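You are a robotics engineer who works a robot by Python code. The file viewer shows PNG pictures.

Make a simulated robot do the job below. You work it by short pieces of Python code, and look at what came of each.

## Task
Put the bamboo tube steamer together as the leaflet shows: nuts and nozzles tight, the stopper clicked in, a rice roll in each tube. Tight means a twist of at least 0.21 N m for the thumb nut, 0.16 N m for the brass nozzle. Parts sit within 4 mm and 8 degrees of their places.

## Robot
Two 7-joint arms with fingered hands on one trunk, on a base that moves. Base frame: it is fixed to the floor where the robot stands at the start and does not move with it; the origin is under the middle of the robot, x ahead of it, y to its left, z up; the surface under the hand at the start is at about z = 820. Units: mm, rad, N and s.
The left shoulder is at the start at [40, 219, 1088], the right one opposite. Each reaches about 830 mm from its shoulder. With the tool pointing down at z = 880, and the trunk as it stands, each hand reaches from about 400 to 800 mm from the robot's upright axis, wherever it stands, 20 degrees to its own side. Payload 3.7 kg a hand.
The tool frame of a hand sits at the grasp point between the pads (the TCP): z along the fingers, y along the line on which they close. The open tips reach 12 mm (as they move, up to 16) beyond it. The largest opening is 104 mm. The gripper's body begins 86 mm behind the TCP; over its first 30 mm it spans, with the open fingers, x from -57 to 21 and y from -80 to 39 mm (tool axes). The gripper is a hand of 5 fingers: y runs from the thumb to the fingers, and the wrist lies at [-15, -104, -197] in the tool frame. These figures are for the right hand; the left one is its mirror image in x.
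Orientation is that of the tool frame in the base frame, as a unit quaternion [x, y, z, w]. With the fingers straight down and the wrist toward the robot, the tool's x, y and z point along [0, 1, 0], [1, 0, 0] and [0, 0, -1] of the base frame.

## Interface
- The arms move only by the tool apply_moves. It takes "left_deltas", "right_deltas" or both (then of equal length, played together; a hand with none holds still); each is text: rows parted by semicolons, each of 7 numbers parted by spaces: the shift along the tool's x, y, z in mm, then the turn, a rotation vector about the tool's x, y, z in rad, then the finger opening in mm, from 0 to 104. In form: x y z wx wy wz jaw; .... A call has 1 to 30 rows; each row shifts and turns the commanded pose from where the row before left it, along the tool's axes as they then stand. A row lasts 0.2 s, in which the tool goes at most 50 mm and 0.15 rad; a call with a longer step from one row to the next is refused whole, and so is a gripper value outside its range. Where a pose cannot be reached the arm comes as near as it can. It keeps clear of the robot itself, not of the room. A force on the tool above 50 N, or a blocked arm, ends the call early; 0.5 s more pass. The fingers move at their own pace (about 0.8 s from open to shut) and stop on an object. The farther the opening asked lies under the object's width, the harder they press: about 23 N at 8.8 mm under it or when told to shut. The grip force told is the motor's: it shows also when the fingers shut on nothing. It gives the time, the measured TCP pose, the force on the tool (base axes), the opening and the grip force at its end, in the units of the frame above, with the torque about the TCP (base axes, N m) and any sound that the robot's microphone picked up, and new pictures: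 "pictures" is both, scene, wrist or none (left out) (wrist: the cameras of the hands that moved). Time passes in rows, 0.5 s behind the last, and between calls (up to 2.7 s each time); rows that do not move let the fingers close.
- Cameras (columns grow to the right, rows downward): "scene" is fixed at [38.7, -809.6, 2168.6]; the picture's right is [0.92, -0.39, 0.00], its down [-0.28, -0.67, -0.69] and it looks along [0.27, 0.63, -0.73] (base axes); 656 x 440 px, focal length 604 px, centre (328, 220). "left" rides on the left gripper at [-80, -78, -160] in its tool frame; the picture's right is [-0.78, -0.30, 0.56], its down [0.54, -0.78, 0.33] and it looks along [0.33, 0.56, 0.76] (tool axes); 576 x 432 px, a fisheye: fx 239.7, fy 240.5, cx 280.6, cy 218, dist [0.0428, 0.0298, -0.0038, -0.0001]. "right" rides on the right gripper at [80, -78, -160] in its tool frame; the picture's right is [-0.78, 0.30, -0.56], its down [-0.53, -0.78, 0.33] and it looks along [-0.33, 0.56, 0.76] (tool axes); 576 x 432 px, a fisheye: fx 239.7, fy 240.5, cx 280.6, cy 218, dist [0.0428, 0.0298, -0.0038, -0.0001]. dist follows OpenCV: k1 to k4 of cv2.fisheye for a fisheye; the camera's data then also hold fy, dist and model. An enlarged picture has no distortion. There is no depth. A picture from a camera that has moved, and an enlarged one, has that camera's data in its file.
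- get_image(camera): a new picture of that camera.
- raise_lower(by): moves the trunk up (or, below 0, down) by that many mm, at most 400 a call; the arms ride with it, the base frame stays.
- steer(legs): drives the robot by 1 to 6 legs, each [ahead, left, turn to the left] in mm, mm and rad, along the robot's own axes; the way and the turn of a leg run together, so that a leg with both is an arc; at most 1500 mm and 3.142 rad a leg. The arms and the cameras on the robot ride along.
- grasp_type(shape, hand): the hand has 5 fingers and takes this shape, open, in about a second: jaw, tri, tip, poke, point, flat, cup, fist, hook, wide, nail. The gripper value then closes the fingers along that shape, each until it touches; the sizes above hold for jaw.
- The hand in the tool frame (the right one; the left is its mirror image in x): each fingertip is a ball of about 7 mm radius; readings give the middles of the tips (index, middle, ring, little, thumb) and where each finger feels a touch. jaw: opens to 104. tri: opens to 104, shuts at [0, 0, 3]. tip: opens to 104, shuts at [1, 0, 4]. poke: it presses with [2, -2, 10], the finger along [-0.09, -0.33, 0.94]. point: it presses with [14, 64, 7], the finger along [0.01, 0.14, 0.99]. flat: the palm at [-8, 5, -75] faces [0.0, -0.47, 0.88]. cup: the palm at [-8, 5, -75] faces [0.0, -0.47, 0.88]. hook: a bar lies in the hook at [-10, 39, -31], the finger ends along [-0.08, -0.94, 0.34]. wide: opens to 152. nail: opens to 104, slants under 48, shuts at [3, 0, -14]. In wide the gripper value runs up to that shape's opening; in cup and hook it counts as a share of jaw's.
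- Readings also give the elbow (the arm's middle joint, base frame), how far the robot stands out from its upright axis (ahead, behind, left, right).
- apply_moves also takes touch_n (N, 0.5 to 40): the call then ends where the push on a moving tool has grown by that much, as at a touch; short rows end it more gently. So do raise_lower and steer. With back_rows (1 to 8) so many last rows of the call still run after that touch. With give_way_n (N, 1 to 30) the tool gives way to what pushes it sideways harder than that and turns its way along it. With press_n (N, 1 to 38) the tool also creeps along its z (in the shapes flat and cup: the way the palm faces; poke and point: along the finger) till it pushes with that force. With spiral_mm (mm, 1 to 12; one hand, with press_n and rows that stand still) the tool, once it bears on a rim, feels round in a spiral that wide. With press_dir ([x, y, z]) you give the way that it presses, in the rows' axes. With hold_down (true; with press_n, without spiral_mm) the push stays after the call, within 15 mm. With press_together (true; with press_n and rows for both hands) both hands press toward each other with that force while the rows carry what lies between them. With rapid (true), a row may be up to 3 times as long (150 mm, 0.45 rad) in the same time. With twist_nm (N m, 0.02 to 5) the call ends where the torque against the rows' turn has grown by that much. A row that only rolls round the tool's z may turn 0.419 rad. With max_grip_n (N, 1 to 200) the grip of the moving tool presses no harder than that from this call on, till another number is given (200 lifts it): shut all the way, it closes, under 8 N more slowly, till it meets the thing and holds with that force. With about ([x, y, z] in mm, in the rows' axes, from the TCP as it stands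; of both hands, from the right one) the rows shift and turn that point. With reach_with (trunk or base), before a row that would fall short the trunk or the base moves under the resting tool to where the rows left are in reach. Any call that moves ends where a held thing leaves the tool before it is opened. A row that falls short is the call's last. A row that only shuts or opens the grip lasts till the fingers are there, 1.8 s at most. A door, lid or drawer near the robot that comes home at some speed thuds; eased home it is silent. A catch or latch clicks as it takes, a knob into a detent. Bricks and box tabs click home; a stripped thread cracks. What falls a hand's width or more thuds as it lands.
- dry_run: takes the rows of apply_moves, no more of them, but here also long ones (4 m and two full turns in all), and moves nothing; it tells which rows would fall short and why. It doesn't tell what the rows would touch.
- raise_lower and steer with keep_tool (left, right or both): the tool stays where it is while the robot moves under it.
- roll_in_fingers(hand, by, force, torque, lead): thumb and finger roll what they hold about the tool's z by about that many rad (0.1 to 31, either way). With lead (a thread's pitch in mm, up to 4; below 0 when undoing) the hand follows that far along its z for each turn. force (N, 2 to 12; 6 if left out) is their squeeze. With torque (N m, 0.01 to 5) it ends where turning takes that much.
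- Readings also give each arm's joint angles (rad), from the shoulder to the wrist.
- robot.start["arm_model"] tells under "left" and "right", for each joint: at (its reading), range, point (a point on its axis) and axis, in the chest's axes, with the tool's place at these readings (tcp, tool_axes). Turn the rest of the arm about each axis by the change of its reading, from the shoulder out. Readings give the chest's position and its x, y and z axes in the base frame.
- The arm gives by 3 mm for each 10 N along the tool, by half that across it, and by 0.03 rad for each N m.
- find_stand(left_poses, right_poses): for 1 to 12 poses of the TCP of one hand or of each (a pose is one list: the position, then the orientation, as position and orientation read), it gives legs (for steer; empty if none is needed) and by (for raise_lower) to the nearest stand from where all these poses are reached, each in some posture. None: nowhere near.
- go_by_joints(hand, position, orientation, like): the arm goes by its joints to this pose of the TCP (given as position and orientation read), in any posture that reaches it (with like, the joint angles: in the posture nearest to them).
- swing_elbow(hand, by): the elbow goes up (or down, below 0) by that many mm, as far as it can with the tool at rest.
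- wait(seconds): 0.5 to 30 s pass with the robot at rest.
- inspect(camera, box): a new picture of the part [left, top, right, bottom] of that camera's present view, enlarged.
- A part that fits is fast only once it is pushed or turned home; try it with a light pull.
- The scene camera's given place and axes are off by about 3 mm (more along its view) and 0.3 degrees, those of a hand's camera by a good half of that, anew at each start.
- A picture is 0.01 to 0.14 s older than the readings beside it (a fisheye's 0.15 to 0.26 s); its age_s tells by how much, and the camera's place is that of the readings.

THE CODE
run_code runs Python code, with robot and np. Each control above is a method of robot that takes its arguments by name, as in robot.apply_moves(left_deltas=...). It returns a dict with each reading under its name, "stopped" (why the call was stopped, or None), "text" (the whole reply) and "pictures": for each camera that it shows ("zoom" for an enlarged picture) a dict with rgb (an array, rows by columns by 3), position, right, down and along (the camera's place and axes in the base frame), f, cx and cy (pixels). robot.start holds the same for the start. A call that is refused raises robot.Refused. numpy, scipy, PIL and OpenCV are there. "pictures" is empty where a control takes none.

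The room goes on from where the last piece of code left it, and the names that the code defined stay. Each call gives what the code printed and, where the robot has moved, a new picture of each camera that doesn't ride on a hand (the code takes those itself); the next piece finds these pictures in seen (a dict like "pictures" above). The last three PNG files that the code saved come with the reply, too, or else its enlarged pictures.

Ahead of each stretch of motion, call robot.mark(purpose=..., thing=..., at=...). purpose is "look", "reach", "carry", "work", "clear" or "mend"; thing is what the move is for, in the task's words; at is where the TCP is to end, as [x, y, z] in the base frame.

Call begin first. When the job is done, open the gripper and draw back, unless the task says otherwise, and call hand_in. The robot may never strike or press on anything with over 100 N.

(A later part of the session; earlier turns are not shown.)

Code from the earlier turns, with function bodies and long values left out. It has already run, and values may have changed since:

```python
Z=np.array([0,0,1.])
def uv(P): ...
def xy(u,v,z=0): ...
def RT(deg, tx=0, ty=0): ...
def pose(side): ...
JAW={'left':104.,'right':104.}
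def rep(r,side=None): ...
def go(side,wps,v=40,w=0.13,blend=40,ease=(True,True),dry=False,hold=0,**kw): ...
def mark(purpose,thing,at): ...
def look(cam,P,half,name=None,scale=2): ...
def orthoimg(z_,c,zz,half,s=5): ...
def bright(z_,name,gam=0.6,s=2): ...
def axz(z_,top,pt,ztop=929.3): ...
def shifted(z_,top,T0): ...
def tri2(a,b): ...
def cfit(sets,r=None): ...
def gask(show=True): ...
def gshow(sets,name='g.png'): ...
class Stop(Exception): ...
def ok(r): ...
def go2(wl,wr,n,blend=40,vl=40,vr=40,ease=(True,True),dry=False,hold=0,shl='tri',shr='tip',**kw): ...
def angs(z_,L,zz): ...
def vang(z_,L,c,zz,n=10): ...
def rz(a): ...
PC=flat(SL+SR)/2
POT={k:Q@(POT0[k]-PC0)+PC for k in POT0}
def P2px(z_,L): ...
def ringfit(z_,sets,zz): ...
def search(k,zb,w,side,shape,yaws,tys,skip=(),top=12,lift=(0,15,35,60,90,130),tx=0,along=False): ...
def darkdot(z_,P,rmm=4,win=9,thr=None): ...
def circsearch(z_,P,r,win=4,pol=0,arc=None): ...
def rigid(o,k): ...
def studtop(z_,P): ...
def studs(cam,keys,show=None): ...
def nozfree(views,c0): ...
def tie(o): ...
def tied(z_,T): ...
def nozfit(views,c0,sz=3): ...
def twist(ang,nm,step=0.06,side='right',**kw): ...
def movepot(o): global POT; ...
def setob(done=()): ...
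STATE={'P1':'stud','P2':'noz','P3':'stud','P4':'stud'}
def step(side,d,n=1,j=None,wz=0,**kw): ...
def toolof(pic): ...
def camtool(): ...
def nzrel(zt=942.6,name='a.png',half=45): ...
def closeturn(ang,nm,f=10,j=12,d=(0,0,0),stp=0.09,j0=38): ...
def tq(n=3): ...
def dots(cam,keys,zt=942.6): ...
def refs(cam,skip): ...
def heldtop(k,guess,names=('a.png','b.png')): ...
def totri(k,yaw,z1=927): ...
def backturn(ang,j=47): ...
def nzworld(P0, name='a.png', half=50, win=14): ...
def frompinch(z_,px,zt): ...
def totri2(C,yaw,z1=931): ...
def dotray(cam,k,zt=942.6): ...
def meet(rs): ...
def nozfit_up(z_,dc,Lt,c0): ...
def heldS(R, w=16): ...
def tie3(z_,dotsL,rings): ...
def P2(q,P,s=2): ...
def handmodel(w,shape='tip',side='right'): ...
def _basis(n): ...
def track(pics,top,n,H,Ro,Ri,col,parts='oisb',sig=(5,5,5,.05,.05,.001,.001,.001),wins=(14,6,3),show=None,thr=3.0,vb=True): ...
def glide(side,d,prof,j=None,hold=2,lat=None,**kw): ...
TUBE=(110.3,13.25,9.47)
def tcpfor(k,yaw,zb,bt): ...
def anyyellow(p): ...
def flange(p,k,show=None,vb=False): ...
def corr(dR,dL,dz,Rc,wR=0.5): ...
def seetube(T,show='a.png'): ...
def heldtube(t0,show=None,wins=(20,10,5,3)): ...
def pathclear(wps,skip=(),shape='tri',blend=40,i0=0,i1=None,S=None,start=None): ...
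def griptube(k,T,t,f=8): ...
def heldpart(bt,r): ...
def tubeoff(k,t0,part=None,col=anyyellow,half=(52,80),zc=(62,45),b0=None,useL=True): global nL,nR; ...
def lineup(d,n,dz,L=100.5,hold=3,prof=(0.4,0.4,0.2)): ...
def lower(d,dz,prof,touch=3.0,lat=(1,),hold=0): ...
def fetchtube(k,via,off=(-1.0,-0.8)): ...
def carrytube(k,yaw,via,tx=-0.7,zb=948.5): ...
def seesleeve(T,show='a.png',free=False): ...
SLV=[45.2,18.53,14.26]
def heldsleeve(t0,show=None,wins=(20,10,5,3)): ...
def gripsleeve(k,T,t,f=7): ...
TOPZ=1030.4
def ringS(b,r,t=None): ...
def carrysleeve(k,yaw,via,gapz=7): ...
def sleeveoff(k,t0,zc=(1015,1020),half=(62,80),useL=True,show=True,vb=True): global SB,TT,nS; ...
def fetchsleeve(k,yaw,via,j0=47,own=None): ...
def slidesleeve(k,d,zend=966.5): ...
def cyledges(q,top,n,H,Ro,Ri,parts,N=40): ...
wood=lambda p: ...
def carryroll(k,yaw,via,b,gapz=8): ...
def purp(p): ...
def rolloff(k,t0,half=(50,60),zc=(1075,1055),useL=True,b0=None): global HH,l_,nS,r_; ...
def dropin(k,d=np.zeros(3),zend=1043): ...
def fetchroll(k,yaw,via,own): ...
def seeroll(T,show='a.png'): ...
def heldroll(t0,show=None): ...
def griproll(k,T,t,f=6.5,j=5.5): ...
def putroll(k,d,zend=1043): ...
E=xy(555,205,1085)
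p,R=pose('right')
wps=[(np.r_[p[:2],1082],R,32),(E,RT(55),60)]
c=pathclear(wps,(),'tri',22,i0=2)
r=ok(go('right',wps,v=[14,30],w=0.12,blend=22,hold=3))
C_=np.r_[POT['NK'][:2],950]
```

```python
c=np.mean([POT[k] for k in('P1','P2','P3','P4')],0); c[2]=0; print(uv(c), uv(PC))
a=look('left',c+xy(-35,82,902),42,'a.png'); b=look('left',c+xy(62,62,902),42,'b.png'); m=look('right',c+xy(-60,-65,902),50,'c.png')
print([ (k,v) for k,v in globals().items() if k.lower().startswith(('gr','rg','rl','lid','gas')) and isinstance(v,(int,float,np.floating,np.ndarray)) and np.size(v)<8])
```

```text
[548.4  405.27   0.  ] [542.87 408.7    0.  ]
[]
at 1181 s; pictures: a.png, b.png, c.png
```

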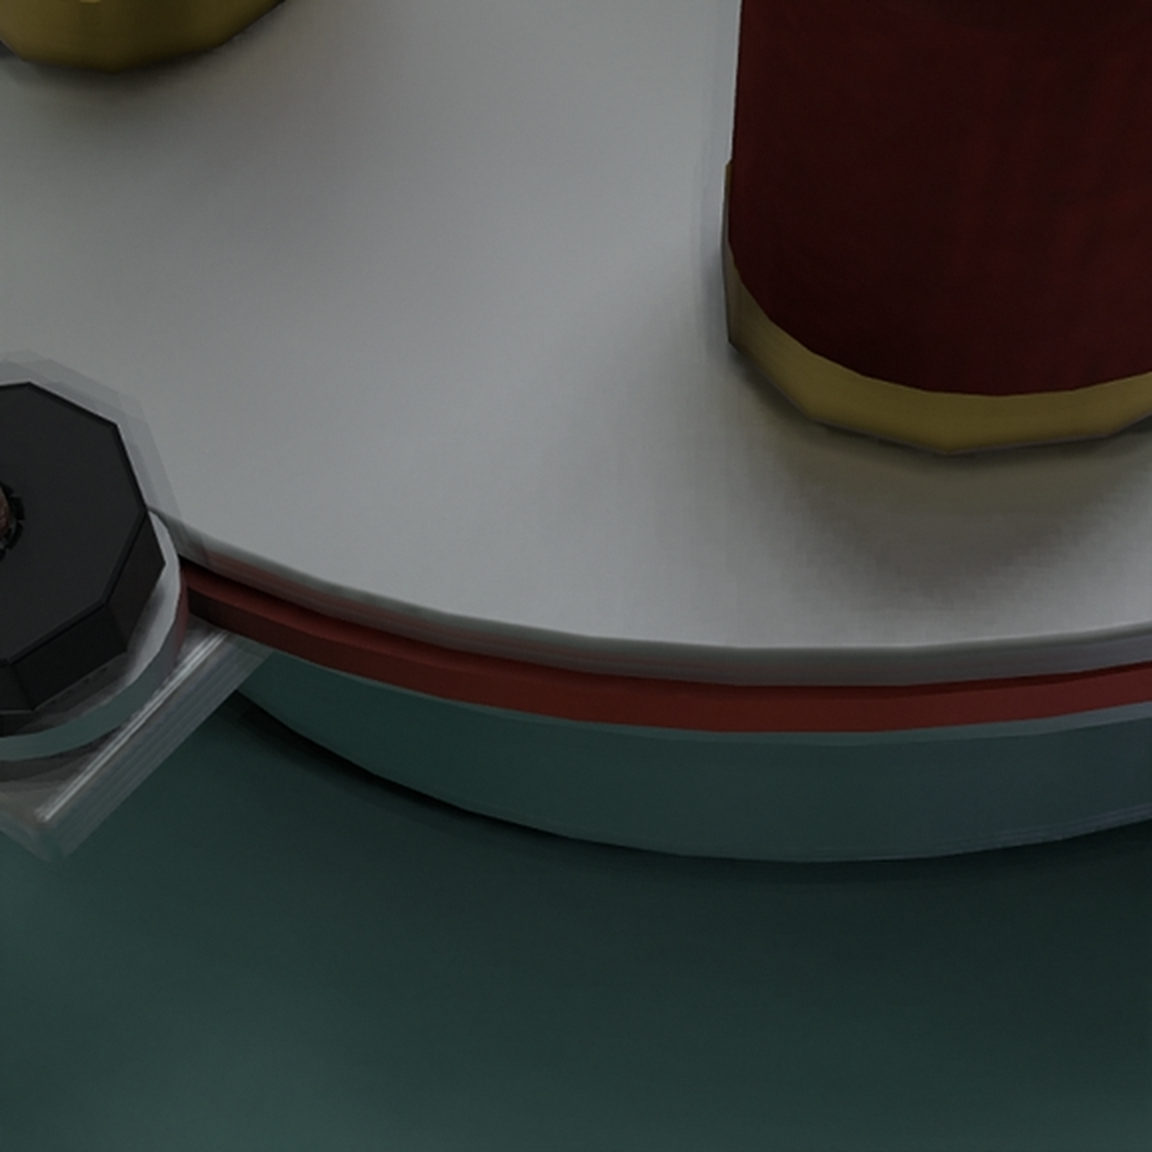

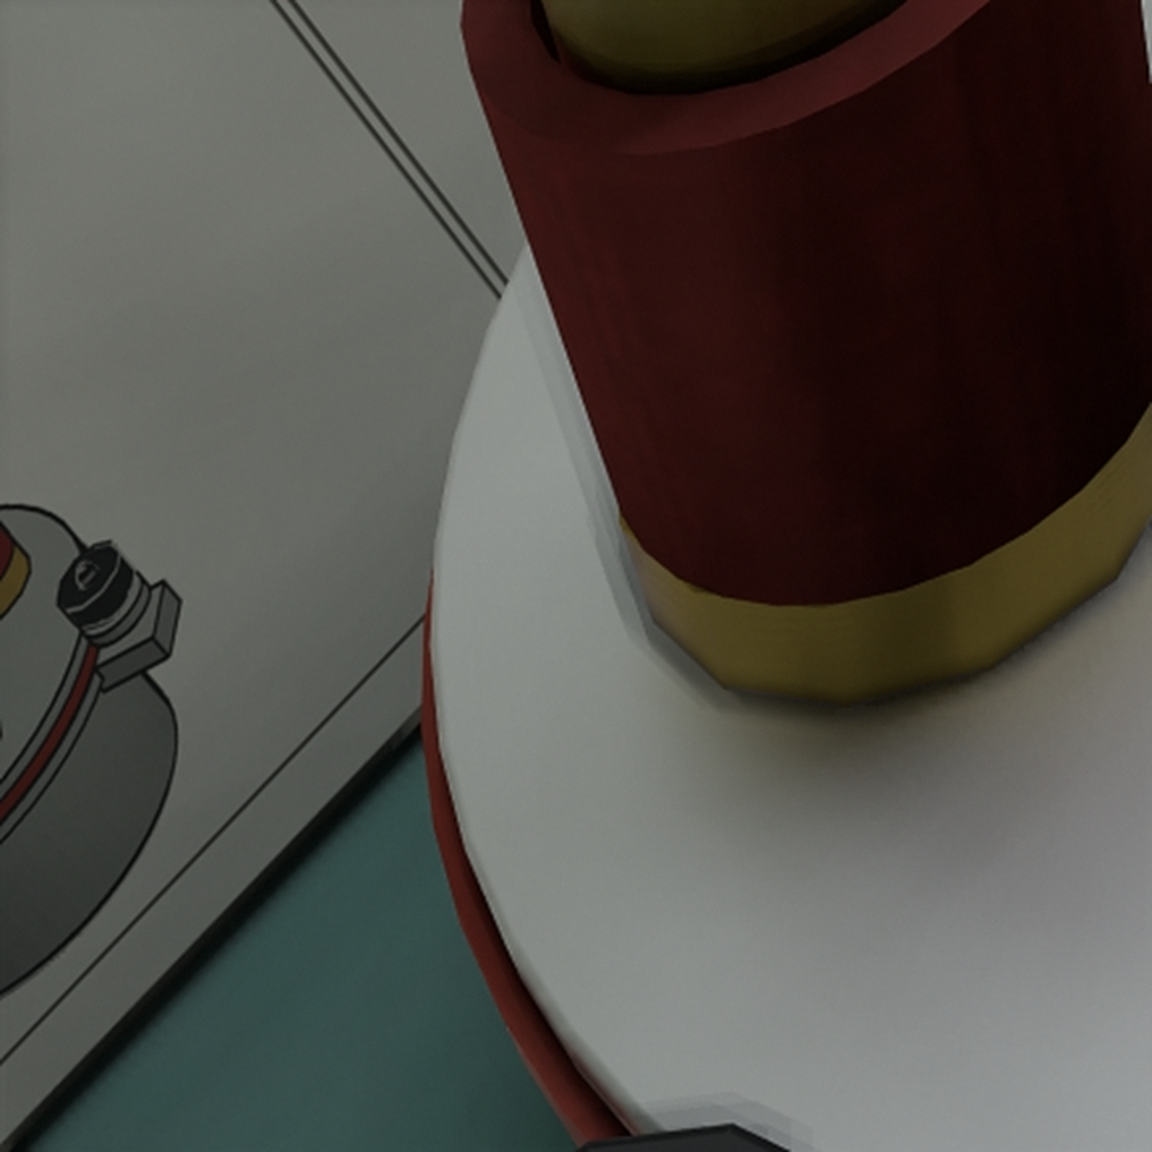

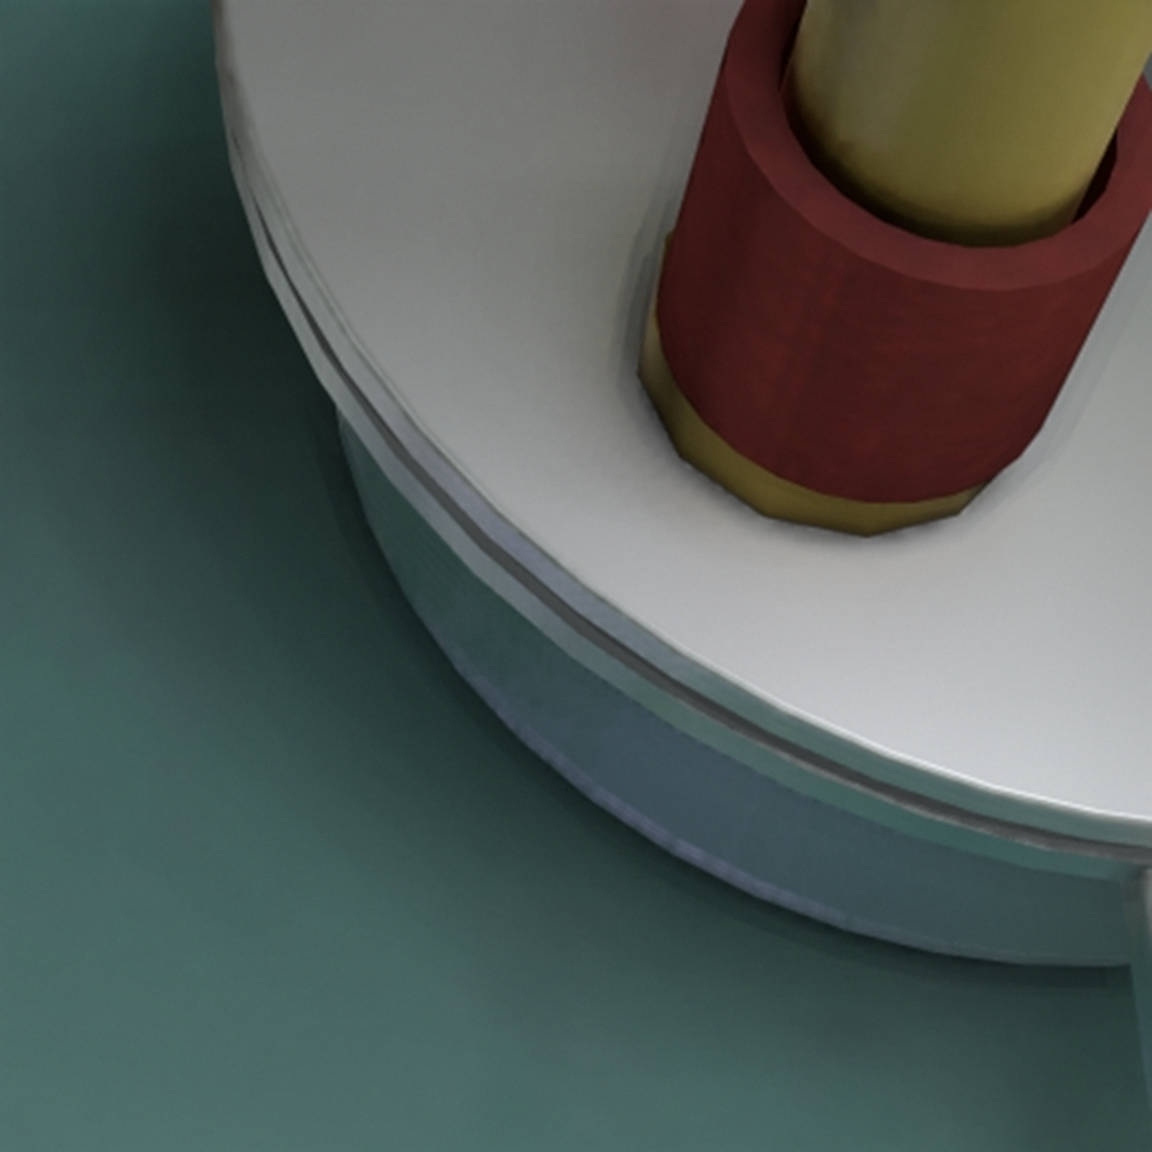

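Request:
hand_in()

```text
Handed in.
```

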